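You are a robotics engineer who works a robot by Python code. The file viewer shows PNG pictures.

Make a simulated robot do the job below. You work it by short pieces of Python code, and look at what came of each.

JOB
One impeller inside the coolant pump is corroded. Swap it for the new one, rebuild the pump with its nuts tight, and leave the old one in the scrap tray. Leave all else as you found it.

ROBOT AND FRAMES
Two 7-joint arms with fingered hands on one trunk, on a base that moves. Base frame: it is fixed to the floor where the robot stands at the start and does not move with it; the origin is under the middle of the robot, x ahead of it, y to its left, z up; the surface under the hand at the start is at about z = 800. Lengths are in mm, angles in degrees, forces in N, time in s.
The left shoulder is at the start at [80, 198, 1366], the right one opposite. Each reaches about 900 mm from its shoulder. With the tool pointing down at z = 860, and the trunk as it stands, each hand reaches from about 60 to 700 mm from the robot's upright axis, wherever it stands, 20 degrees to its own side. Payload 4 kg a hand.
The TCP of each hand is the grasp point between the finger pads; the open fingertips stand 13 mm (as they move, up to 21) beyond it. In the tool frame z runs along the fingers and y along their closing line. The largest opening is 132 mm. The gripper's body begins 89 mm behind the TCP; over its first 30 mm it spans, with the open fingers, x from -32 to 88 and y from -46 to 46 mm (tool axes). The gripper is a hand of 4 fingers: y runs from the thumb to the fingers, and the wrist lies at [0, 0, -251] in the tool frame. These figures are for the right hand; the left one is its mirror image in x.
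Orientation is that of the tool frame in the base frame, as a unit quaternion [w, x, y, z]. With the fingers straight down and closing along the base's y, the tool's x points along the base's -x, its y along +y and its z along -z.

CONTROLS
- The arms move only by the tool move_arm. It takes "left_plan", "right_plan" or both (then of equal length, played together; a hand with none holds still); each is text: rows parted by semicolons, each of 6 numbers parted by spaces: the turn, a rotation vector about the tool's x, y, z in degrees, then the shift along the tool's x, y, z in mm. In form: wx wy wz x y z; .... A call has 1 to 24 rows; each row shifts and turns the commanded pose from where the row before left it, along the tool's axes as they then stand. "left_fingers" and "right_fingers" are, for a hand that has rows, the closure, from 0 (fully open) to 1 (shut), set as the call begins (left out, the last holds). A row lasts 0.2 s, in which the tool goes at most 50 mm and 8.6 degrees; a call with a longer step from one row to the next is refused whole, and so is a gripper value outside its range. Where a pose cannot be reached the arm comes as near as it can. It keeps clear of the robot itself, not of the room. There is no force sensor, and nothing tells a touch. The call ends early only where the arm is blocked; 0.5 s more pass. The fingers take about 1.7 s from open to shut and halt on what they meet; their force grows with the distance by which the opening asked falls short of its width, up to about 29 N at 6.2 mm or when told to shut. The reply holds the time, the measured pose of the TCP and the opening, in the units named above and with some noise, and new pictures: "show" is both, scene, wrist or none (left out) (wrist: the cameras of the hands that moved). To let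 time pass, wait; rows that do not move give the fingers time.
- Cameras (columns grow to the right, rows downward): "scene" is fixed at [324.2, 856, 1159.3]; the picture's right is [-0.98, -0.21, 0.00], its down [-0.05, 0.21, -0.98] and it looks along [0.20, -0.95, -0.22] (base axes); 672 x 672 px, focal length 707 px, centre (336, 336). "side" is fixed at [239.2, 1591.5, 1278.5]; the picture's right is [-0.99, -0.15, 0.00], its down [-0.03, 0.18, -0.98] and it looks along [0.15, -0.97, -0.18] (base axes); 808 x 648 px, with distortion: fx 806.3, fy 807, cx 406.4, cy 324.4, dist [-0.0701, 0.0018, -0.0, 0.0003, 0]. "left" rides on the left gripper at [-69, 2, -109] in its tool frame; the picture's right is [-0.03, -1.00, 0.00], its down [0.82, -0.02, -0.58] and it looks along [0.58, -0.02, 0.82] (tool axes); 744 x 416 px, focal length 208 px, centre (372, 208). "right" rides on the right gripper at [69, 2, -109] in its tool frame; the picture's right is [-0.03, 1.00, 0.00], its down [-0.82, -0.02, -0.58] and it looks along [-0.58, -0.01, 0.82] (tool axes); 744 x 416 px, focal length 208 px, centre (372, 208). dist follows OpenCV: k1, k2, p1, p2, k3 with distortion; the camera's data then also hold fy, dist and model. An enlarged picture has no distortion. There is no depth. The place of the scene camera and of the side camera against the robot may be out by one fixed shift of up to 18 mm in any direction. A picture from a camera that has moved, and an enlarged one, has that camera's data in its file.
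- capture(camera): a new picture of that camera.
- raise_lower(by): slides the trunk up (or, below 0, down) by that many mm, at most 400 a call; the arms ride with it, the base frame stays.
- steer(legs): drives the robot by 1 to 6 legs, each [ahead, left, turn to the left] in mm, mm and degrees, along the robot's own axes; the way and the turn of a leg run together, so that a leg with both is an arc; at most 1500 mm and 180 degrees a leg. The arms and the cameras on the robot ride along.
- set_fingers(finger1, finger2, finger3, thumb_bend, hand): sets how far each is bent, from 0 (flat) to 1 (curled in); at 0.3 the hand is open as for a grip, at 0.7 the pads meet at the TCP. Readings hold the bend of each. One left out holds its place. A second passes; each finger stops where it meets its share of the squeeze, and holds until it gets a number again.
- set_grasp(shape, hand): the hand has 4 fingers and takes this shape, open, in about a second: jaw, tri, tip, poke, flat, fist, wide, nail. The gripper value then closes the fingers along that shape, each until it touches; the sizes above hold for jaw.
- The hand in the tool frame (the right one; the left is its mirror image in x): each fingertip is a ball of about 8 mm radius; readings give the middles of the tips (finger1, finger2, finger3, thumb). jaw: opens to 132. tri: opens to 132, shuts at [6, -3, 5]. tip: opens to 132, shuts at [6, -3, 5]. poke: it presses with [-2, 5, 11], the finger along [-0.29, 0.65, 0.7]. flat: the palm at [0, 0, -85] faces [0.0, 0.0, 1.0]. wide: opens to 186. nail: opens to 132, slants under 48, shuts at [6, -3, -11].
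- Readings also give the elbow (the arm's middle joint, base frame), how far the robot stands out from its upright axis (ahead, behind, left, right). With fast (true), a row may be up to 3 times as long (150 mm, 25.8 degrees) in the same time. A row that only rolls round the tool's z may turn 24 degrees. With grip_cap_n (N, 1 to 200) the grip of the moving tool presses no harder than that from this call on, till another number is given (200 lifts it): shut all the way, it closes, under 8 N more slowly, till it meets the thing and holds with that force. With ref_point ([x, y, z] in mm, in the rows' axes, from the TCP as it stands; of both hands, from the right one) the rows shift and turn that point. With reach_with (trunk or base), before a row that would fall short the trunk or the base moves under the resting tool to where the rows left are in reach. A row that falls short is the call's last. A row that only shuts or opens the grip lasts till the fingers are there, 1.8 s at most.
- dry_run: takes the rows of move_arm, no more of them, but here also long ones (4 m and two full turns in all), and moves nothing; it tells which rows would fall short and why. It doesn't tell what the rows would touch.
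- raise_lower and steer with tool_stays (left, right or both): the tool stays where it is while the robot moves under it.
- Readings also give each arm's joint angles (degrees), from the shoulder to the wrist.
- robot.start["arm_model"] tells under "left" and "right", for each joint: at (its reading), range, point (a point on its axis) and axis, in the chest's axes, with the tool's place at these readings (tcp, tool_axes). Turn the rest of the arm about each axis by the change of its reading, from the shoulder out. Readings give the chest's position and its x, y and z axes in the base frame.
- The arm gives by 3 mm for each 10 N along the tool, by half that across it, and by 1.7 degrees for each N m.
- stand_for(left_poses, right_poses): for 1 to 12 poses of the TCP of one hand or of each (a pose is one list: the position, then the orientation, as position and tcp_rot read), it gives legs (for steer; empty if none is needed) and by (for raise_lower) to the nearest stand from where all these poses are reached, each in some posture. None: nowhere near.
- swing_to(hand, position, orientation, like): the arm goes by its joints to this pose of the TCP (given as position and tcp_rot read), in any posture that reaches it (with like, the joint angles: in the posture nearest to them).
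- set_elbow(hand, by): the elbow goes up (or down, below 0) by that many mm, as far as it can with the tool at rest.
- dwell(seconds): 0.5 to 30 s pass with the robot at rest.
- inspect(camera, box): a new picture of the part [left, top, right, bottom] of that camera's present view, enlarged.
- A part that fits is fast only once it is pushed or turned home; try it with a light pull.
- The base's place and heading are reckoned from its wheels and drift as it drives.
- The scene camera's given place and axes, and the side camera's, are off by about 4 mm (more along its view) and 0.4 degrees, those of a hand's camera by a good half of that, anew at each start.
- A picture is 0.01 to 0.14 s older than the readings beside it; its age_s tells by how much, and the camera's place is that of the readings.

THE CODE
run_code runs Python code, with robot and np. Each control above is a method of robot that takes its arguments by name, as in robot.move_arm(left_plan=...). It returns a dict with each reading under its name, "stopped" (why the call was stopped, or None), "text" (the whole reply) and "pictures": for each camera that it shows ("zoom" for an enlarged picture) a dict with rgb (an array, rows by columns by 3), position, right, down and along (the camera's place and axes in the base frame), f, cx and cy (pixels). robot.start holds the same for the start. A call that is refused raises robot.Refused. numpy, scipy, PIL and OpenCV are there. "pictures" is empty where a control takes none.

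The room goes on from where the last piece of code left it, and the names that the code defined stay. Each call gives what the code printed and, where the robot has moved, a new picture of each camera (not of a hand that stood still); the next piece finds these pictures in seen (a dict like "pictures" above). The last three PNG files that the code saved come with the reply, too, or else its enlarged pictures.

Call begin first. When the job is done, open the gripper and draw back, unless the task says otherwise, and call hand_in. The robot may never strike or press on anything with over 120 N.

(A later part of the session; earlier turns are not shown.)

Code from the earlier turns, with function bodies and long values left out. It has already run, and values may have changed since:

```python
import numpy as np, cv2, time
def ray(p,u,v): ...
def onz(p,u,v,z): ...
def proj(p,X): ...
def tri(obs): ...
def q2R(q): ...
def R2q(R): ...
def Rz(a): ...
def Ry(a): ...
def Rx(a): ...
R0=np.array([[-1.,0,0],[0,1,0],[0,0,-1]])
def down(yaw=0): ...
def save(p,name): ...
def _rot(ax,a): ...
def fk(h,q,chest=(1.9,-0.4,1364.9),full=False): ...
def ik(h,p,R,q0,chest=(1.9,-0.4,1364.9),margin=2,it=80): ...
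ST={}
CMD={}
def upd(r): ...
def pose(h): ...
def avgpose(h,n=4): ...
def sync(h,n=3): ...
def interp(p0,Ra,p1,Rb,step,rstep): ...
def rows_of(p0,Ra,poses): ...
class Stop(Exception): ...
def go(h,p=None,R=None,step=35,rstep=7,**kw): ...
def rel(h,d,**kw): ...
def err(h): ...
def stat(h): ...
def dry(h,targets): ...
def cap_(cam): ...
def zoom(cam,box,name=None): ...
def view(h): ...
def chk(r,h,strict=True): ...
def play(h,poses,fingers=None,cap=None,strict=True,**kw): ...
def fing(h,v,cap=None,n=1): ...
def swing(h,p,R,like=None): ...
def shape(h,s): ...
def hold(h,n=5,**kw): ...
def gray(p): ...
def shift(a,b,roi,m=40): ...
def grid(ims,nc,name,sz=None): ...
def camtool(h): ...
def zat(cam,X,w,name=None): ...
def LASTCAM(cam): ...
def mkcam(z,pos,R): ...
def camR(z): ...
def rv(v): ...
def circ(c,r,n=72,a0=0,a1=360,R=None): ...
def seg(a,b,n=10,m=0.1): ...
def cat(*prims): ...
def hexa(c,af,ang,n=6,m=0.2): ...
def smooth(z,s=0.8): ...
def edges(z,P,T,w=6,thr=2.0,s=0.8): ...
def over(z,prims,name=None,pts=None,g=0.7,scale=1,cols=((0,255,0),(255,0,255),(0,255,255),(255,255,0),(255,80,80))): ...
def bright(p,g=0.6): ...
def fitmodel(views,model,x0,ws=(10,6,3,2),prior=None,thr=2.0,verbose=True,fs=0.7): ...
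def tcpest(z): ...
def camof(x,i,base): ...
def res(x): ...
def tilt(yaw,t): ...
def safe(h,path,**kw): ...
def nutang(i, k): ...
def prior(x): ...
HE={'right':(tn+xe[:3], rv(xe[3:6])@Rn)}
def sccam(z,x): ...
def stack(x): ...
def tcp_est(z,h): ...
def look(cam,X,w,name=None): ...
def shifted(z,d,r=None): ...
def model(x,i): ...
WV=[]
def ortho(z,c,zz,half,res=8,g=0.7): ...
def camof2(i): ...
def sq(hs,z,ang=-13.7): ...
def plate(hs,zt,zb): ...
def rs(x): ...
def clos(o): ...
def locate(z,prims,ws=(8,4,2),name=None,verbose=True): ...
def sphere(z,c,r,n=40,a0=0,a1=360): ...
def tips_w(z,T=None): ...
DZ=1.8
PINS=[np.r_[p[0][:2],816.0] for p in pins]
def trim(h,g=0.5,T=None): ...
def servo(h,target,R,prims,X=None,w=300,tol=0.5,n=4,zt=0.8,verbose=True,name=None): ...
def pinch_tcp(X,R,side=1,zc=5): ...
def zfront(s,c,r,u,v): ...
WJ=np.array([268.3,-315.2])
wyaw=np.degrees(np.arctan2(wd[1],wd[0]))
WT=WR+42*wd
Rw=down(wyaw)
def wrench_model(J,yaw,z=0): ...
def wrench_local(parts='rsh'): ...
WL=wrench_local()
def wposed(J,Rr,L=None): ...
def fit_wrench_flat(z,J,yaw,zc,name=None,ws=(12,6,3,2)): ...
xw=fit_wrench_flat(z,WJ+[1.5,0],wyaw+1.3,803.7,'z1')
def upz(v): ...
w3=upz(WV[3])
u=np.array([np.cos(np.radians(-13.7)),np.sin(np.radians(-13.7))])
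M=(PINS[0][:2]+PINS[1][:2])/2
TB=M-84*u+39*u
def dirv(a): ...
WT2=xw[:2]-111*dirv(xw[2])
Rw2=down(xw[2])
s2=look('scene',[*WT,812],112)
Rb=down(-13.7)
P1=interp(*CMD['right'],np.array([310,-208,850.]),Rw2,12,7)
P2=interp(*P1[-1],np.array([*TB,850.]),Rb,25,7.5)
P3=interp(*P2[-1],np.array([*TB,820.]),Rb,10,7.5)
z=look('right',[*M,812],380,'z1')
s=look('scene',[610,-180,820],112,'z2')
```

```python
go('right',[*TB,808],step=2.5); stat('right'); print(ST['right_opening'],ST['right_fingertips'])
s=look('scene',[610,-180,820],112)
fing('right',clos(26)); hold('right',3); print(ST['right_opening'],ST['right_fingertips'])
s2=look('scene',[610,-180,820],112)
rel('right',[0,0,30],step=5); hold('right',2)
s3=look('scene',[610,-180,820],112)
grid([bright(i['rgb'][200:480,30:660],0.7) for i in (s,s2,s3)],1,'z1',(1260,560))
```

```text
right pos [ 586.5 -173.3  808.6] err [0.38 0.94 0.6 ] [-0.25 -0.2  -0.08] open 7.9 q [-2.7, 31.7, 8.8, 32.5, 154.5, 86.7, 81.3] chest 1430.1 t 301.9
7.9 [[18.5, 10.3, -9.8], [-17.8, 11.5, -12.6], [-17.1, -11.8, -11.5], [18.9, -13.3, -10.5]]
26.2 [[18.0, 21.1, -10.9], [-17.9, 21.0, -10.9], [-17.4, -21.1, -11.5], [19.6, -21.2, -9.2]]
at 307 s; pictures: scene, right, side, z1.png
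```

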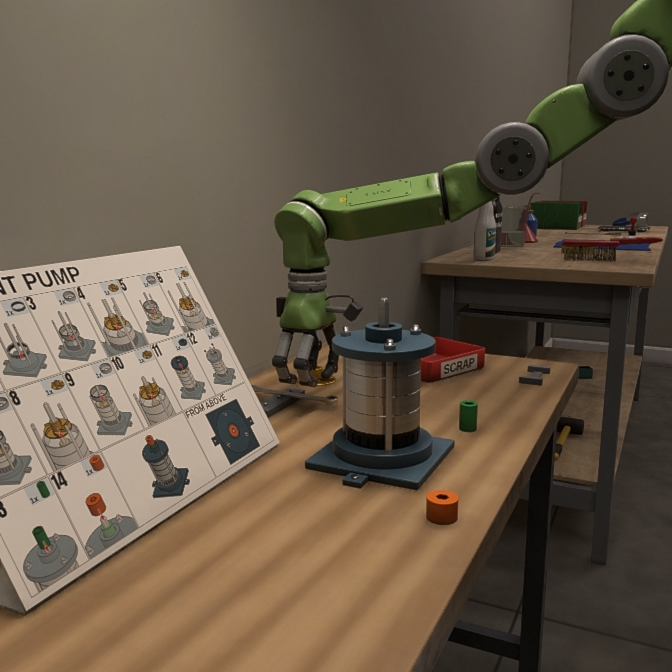

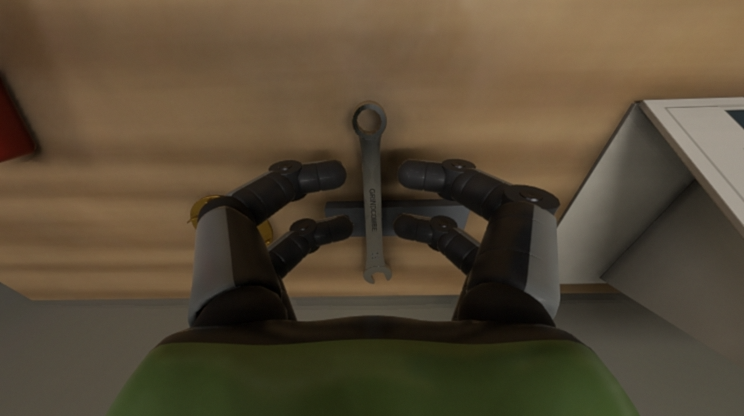

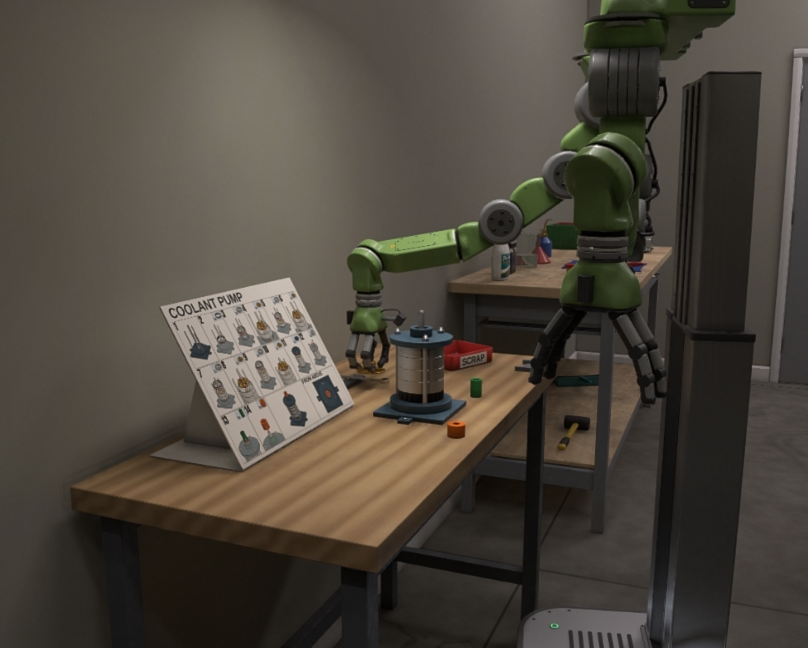

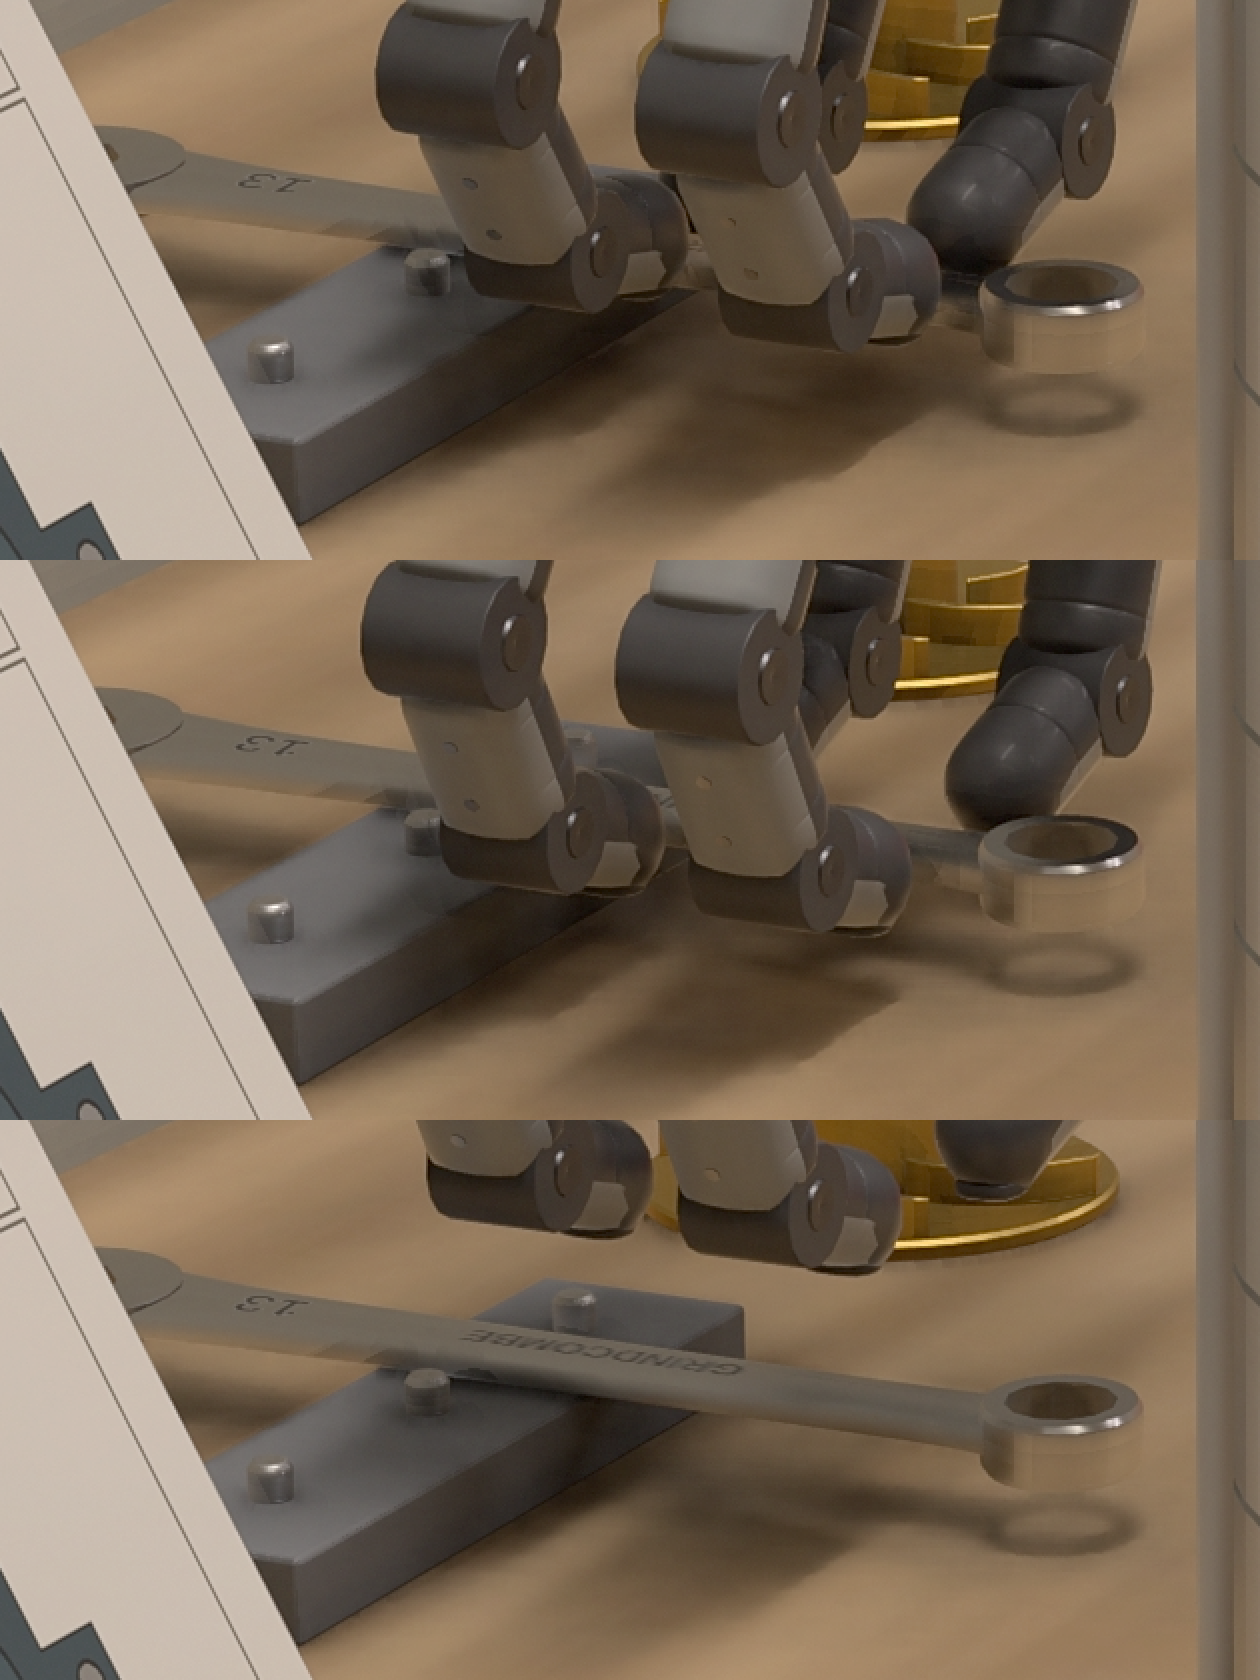

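```python
rel('right',[0,0,15],step=8); shape('right','jaw'); fing('right',clos(28)); hold('right',1)
z=look('right',[*(M-10*u),814],360); s=look('scene',[600,-180,815],112)
def fit_wrench(views,J,yaw,name=None,ws=(10,5,3,2),Ls=None,r0=(0,0),sp=(3,3)):
    Ls=Ls or [WL]*len(views)
    def Rm(x): return Rz(x[3])@Ry(x[4])@Rx(x[5])
    def model(x,i): return (views[i],*wposed(x[:3],Rm(x),Ls[i]))
    x=fitmodel(views,model,[*J,yaw,*r0],ws=ws,prior=lambda x:np.array([x[4]/sp[0],x[5]/sp[1],(x[2]-J[2])/2]))
    if name:
        for i,v in enumerate(views): over(v,[model(x,i)[1:]],name+str(i),scale=2 if v['cam']!='scene' else 1.5)
    return x,Rm(x)
xw,RW=fit_wrench([z,s],[*(TB+111*u+[0.5,1]),814],-13.7,'z',Ls=[WL,wrench_local('r')],sp=(0.3,0.3)); print(xw)
```

```text
fit n 123 of 172 med 0.22 inl 0.93
[ 695.09 -197.41  813.46  -12.28    0.25   -1.6 ]
at 312 s; pictures: scene, right, side, z0.png, z1.png
```

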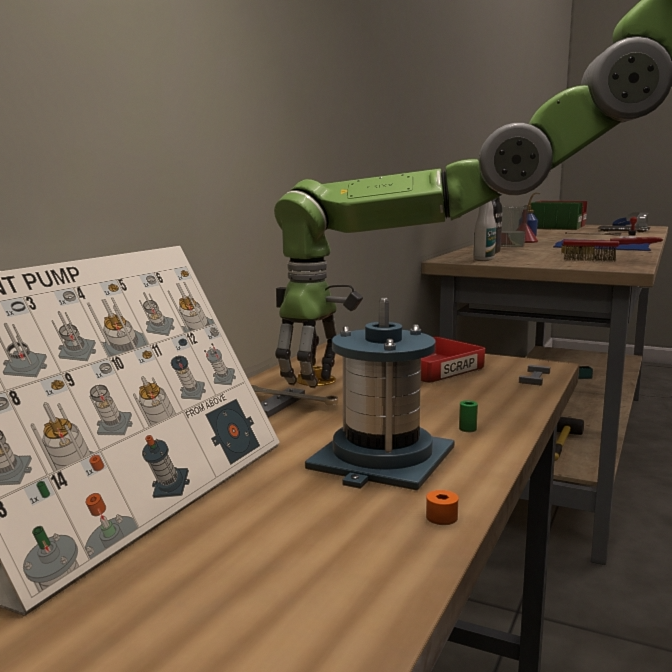

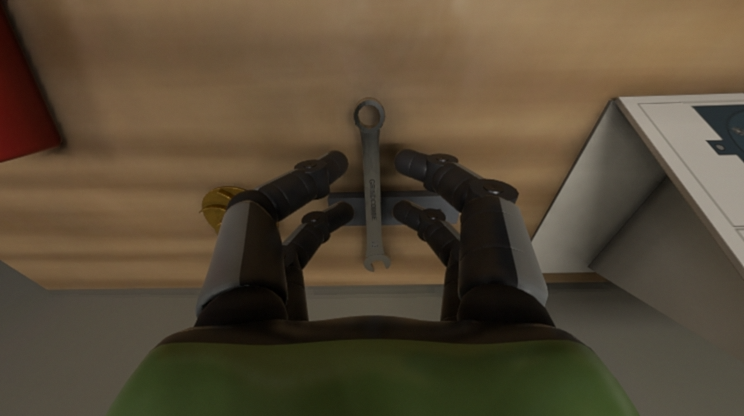

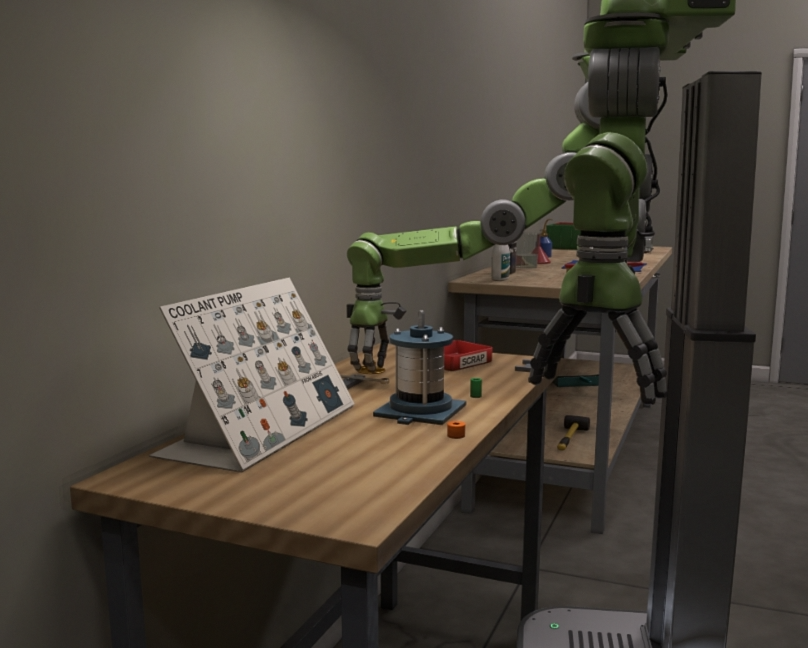

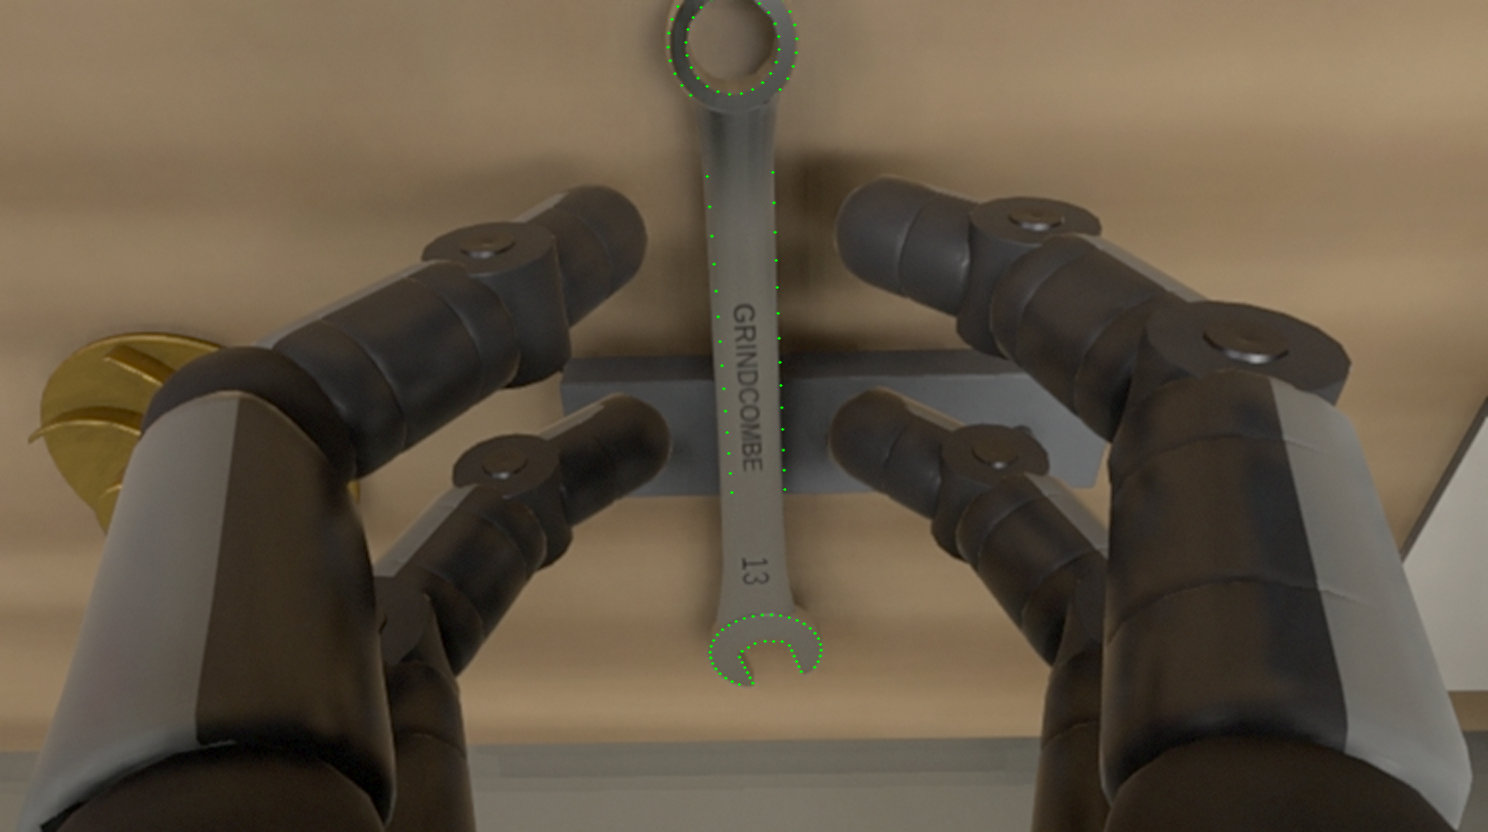

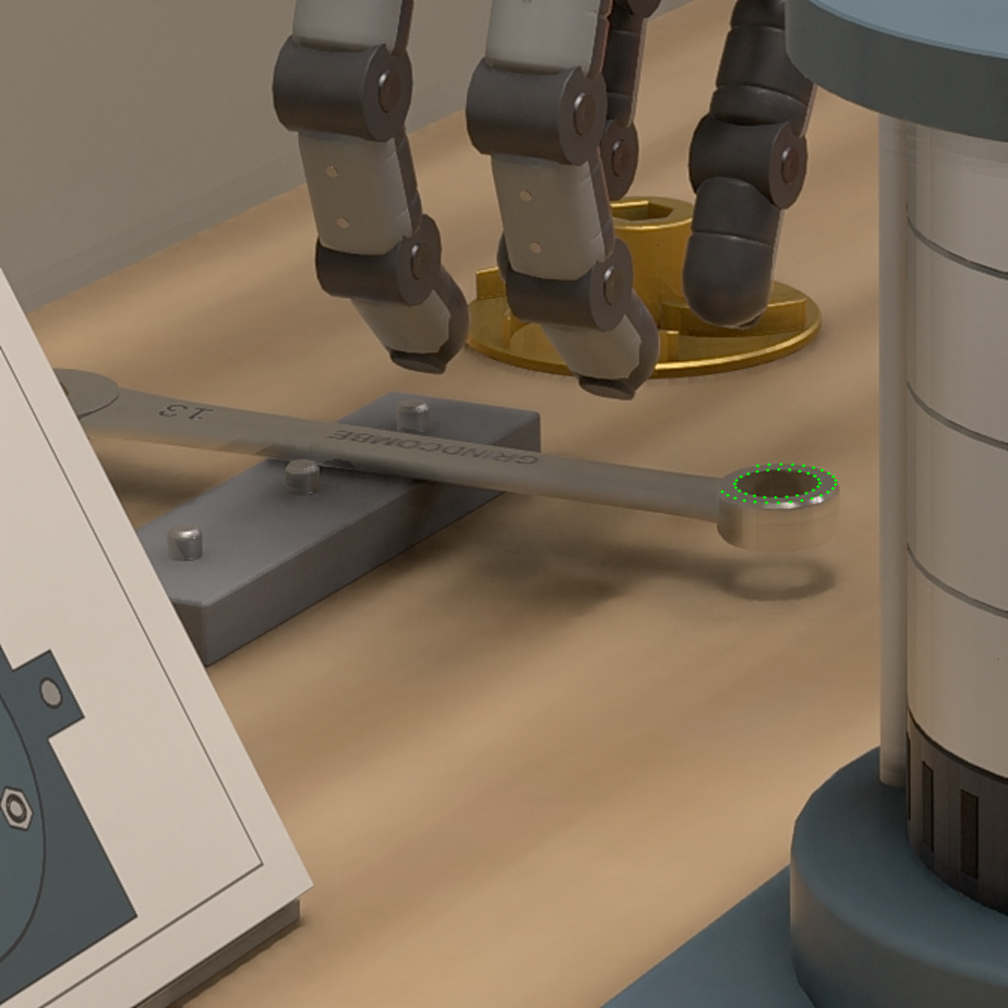

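```python
def wrench_local(parts='rsh'):
    pr=[]
    if 'r' in parts: pr+= [circ([-150,0,3.8],10.2,24,-140,140+0,R=Rz(180)),circ([-150,0,4],7.4,24)]
    if 's' in parts:
        pr.append(seg([-128,5.8,0.5],[-55,5.9,0.5],14,0)); pr.append(seg([-128,-6.1,0.5],[-55,-7.2,0.5],14,0))
    if 'h' in parts:
        Rj=Rz(15); q=[]
        for s_ in(1,-1):
            q.append(seg([-4.7,6.75*s_,3],[9.3,6.75*s_,3],6,0.1)); q.append(seg([-4.9,6.75*s_,3],[-7.8,0,3],3,0.2))
        q.append(circ([-2,0,2.5],14.4,30,42,318))
        P,T=cat(*q); pr.append((P@Rj.T,T@Rj.T))
    return cat(*pr)
WL=wrench_local()
yw=xw[3]-0.4; Rg=down(yw); G=np.r_[xw[:2]-111*dirv(xw[3])-0.3*dirv(xw[3]+90),819.0]; print(G)
go('right',G+[0,0,4],Rg,step=5); go('right',G,step=1.5); hold('right',2); stat('right')
WP=wposed(np.r_[xw[:2],813.8],Rz(xw[3]))
c=servo('right',G,Rg,WP,X=[*(M-25*u),814],w=380,name='z0',tol=0.7,zt=0.7,n=2)
s=look('scene',[590,-175,815],112); over(s,[sphere(s,t,8) for t in tips_w(c)],'z1',scale=1.5);
```

```text
[ 586.57 -174.09  819.  ]
right pos [ 587.  -174.3  819.4] err [ 0.43 -0.21  0.4 ] [ 0.24  0.09 -0.06] open 25.3 q [-2.4, 29.0, 11.7, 35.3, 153.5, 90.4, 78.3] chest 1429.7 t 315.0
  servo 0 e [-0.33 -0.41  0.76] rot [0.14 0.08 0.01] fit [-0.81 -0.25  0.39]
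  servo 1 e [-0.5   0.27 -0.19] rot [0.15 0.08 0.04] fit [-0.88 -0.34  0.21]
at 315 s; pictures: scene, right, side, z0.png, z1.png
```

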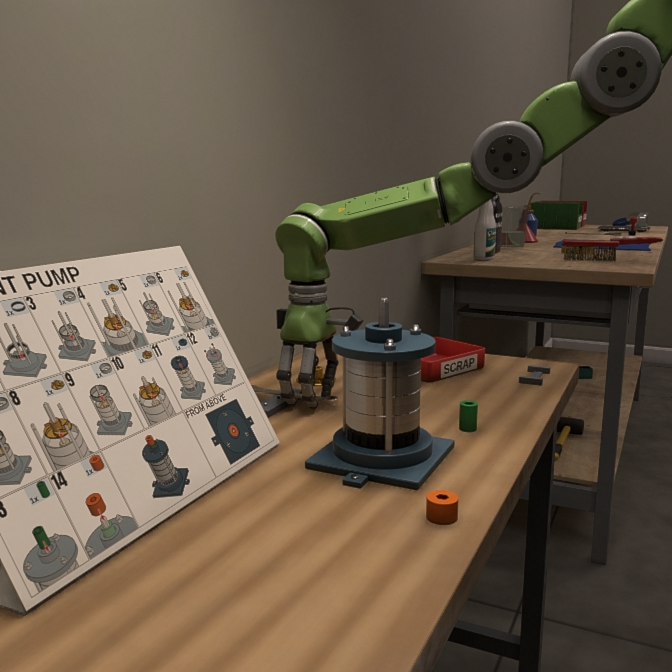

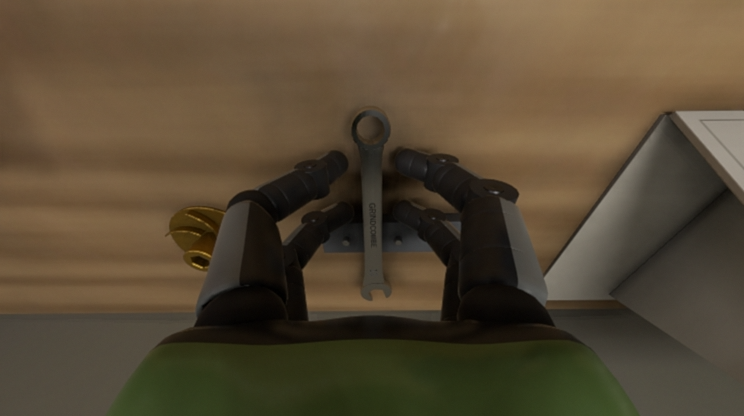

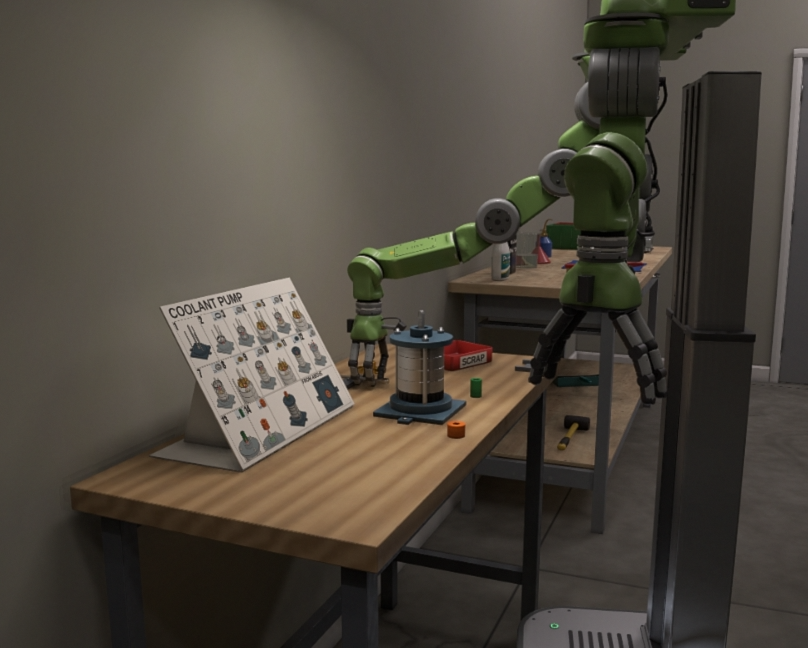

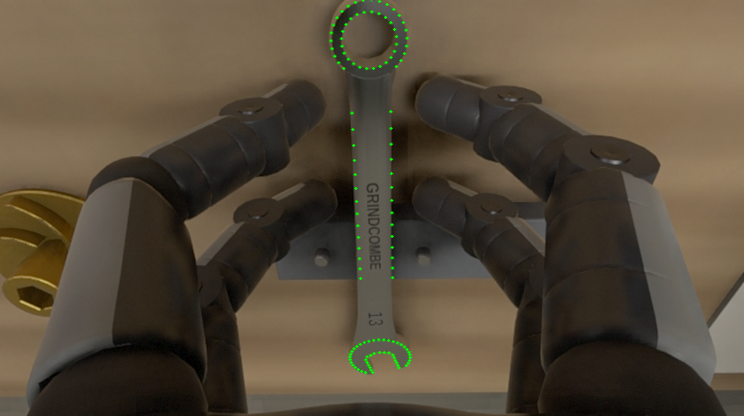

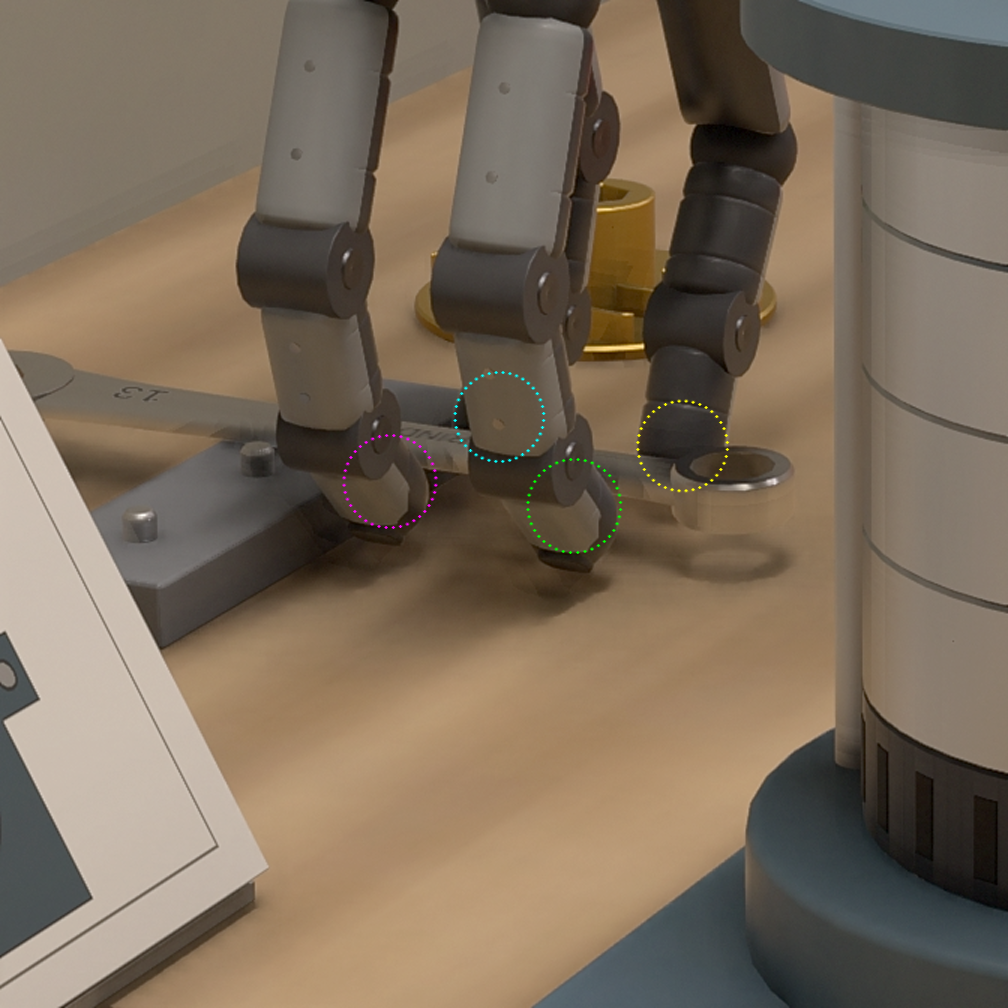

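```python
def wtool(z,x0=None,name=None,ws=(10,5,3,2),verbose=True):
    """wrench pose in a level frame riding on the hand (origin TCP, x toward jaw, z up)"""
    t,Rc=HE['right']; zc=mkcam(z,R0@t,R0@Rc)
    x0=np.array([111,0.3,-5,0.4,0,0.]) if x0 is None else x0
    def Rm(x): return Rz(x[3])@Ry(x[4])@Rx(x[5])
    def model(x,i): return (zc,*wposed(x[:3],Rm(x)))
    x=fitmodel([z],model,x0,ws=ws,prior=lambda x:np.array([(x[4]-x0[4])/1.,(x[5]-x0[5])/6,(x[2]-x0[2])/1.5]),verbose=verbose)
    if name: over(zc,[model(x,0)[1:]],name,scale=2)
    return x
def wview():
    z=zoom('right',[372-200,93,372+200,93+400*416/744]); z['cam']='right'; return z
print(fing('right',1.0,cap=6),ST['right_fingertips'])
print(wtool(wview()))
rel('right',[0,0,3],step=1.5); print(ST['right_opening'],ST['right_fingertips'])
print(wtool(wview()))
ims=[look('scene',[590,-175,815],112)]
print(fing('right',1.0,cap=200,n=3),ST['right_fingertips'])
print(wtool(wview()))
for i in range(3):
    upd(robot.dwell(seconds=1.5)); print(ST['right_opening'],ST['right_fingertips'])
    xt=wtool(wview(),name='z0'); print(xt)
    if abs(xt[5])>12: break
ims.append(look('scene',[590,-175,815],112))
grid([bright(i['rgb'][200:430,0:580],0.7) for i in ims],1,'z1',(1160,460))
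```

```text
7.3 [[18.8, 12.3, 6.3], [-17.5, 12.2, 4.2], [-18.3, -12.1, 4.6], [17.9, -10.6, 4.8]]
fit n 77 of 124 med 0.34 inl 0.81
[110.85   1.14  -4.23   0.61  -2.6   -7.35]
0.0 [[17.9, 7.7, 6.1], [-18.0, 10.2, 5.2], [-18.3, -11.4, 5.3], [18.7, -5.8, 6.8]]
fit n 28 of 124 med 0.45 inl 0.79
[107.23  -4.54  -5.17  -2.37   0.67   1.53]
1.0 [[18.1, 4.4, 2.2], [-18.2, 3.7, 2.6], [-18.0, -4.0, 2.0], [18.3, -4.2, 4.0]]
fit n 29 of 124 med 0.49 inl 0.86
[99.31 -5.6  -0.46 -3.38  9.07 -7.92]
1.0 [[18.1, 4.4, 2.2], [-18.2, 3.7, 2.6], [-17.8, -3.5, 2.9], [18.3, -4.2, 4.0]]
fit n 31 of 124 med 0.39 inl 0.71
[105.56  -4.48  -4.05  -2.34   5.96  -8.05]
1.0 [[18.1, 4.4, 2.2], [-18.2, 3.7, 2.6], [-17.8, -3.5, 2.9], [18.3, -4.2, 4.0]]
fit n 25 of 124 med 0.2 inl 0.88
[ 98.45  -6.01  -0.94  -3.65  11.42 -14.19]
at 321 s; pictures: scene, right, side, z0.png, z1.png
```

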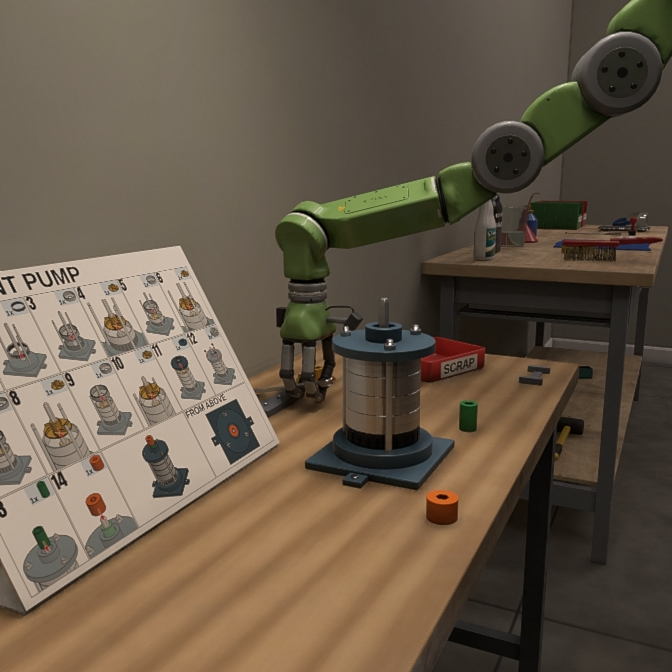

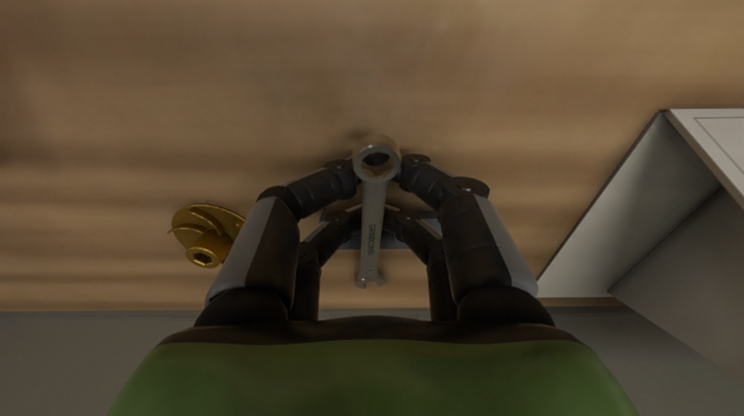

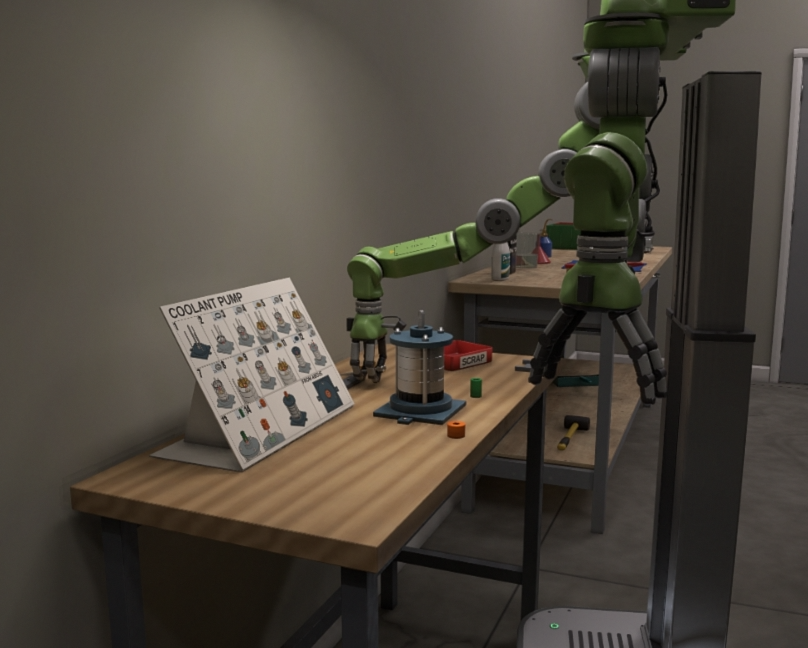

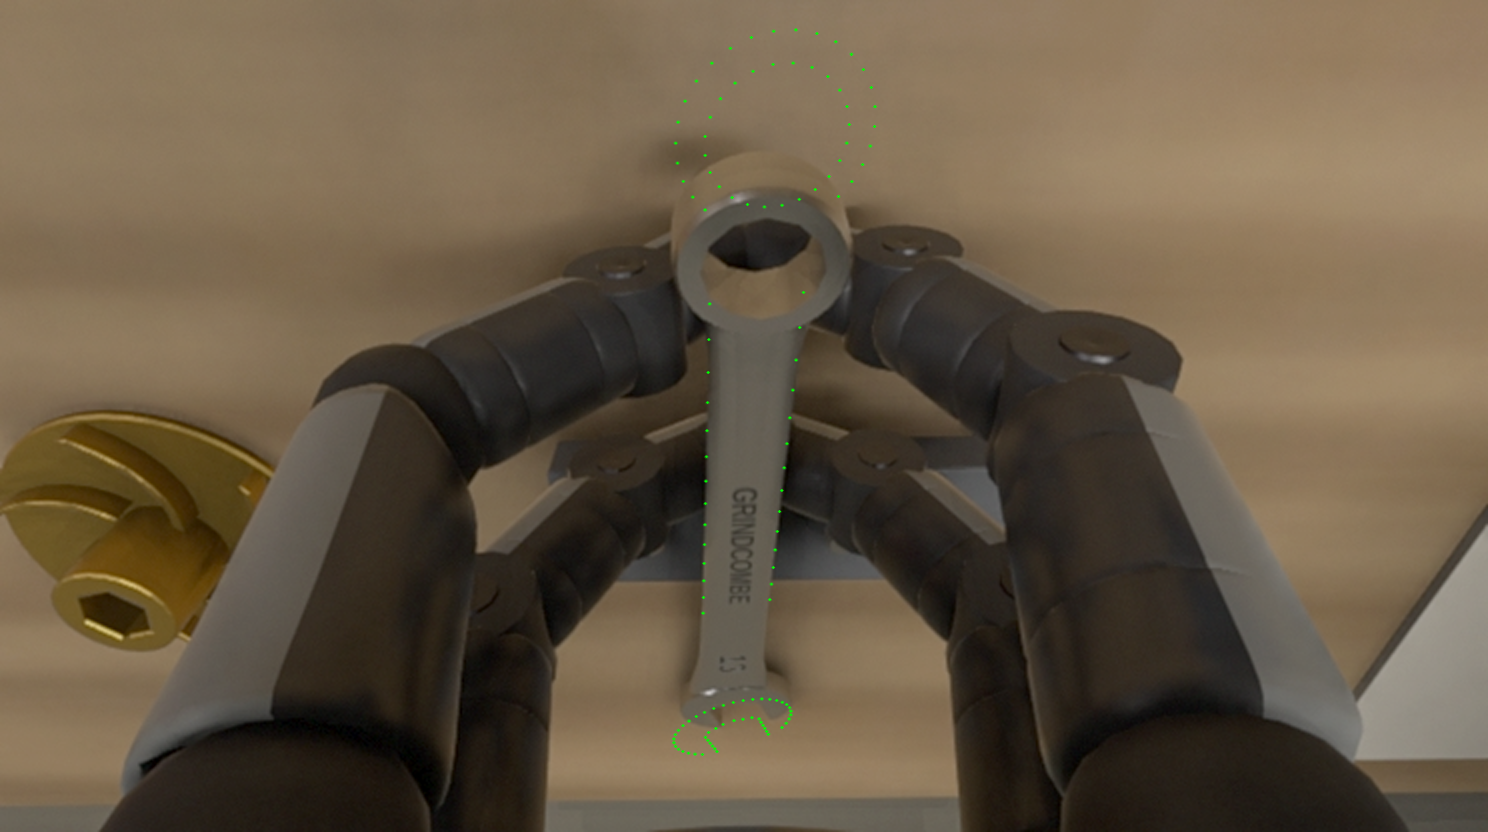

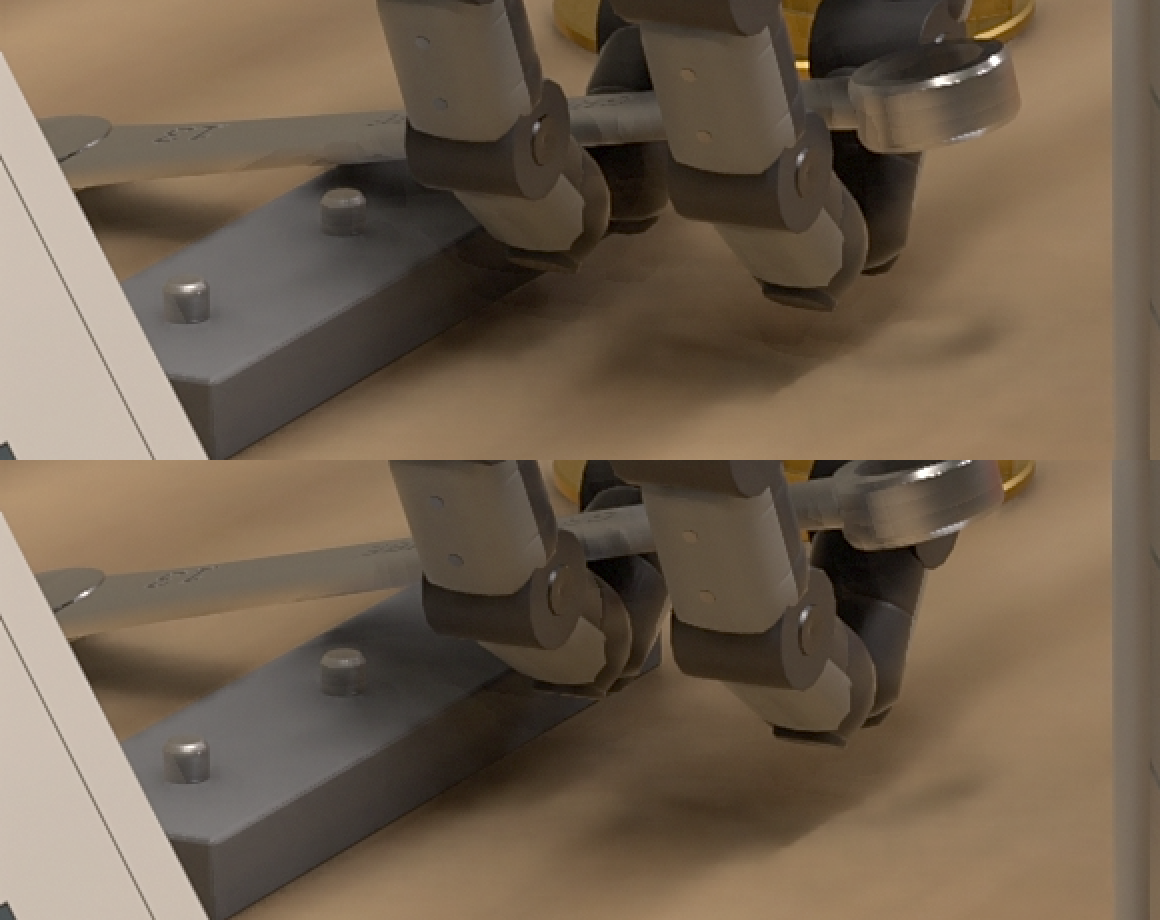

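```python
rel('right',[0,0,-5],step=1.5)
ims=[]
for o in (4,8,12,16,26):
    print(fing('right',clos(o),cap=5,n=2),ST['right_fingertips'])
    ims.append(look('scene',[590,-175,815],112))
rel('right',[0,0,25],step=5); hold('right',2)
ims.append(look('scene',[590,-175,815],112))
grid([bright(i['rgb'][200:430,0:580],0.7) for i in ims],2,'z1',(870,345))
```

```text
2.9 [[18.0, 9.7, 5.1], [-18.0, 9.2, 5.2], [-18.2, -9.5, 4.0], [18.4, -10.3, 4.3]]
7.6 [[17.4, 12.1, 5.3], [-18.1, 11.9, 4.6], [-18.0, -11.6, 5.6], [18.3, -12.4, 4.3]]
11.2 [[18.5, 13.8, 4.0], [-18.7, 14.7, 5.1], [-17.9, -13.8, 5.9], [17.7, -14.4, 4.7]]
14.8 [[17.7, 16.5, 4.9], [-18.4, 16.2, 5.0], [-17.8, -15.7, 5.5], [17.8, -15.6, 5.2]]
24.5 [[17.9, 20.9, 5.4], [-17.4, 20.5, 5.0], [-17.8, -20.7, 5.5], [18.0, -21.3, 5.1]]
at 329 s; pictures: scene, right, side, z1.png
```

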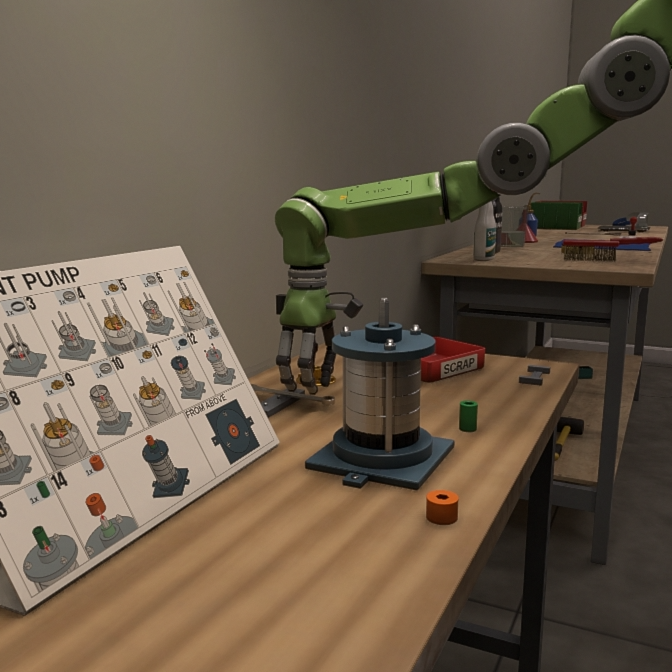

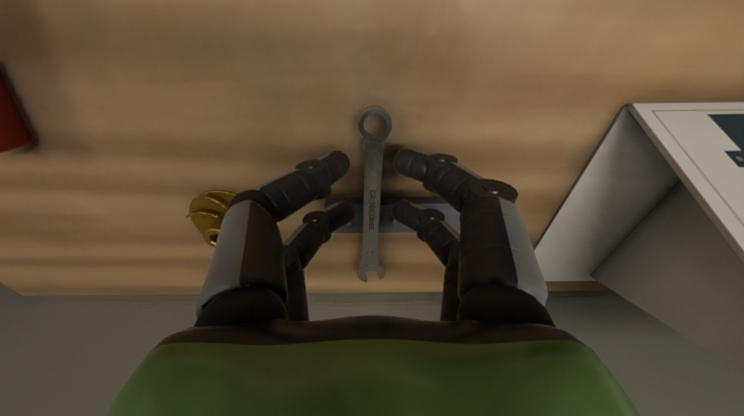

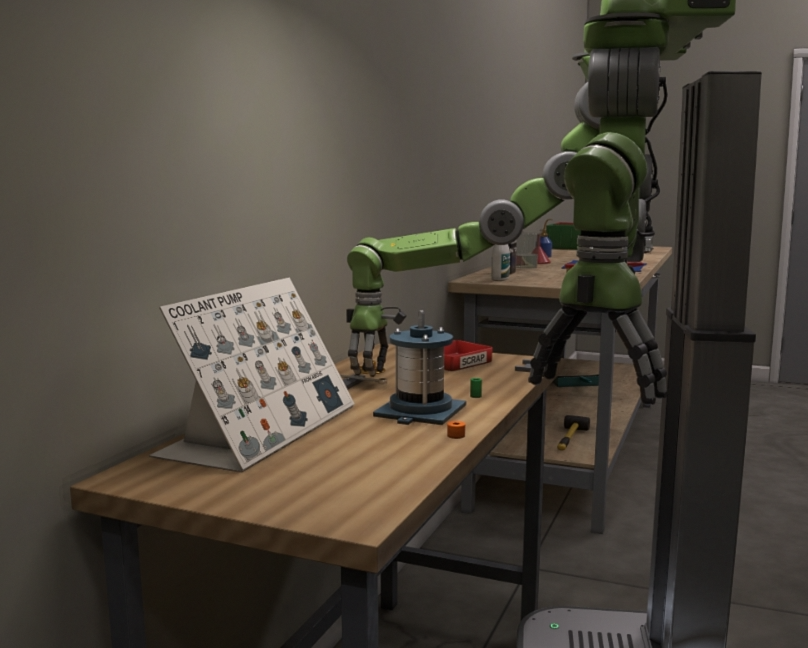

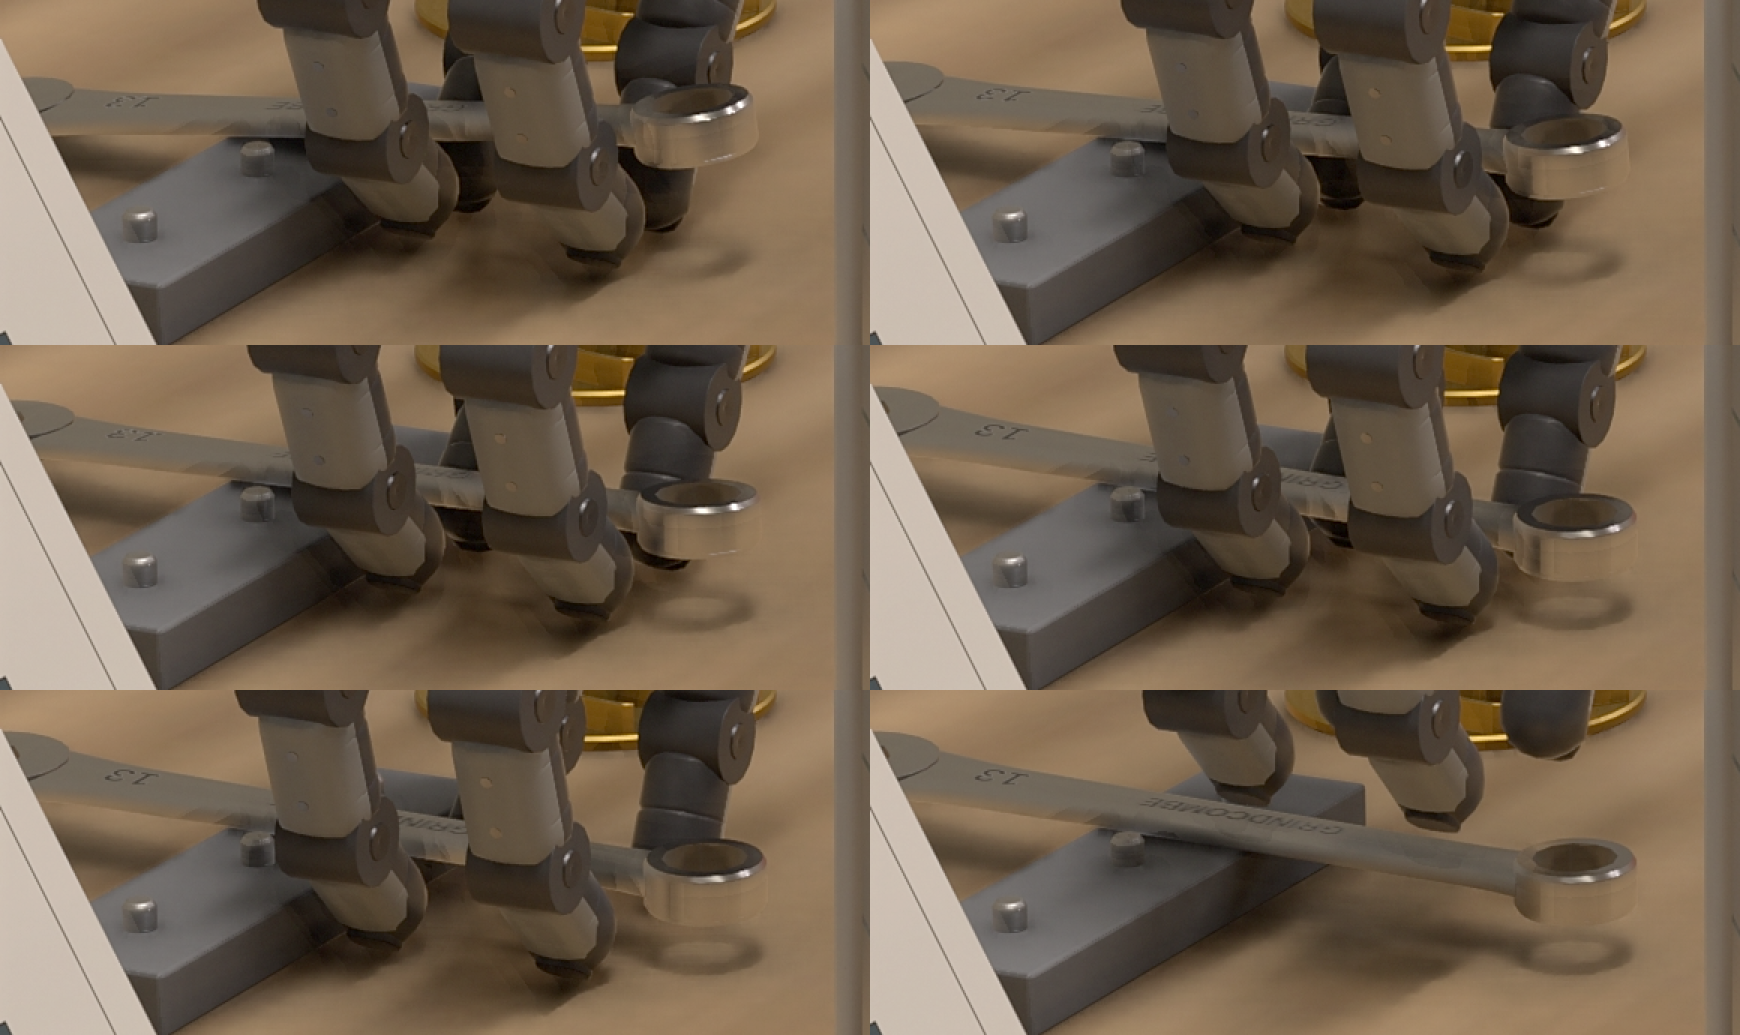

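```python
z=look('right',[*(M-25*u),814],380); s=look('scene',[600,-180,815],112)
Rr=onz(z,*(proj(z,[553,-164,817.8])),817.8)
xw,RW=fit_wrench([z,s],[*(TB+115*u+[0.5,-4]),813.8],-16,'z',Ls=[WL,wrench_local('r')],sp=(0.3,0.3),ws=(20,10,5,3,2)); print(xw)
```

```text
fit n 131 of 172 med 0.41 inl 0.9
[ 697.77 -203.28  813.57  -15.31    0.22   -1.4 ]
at 329 s; pictures: z0.png, z1.png
```

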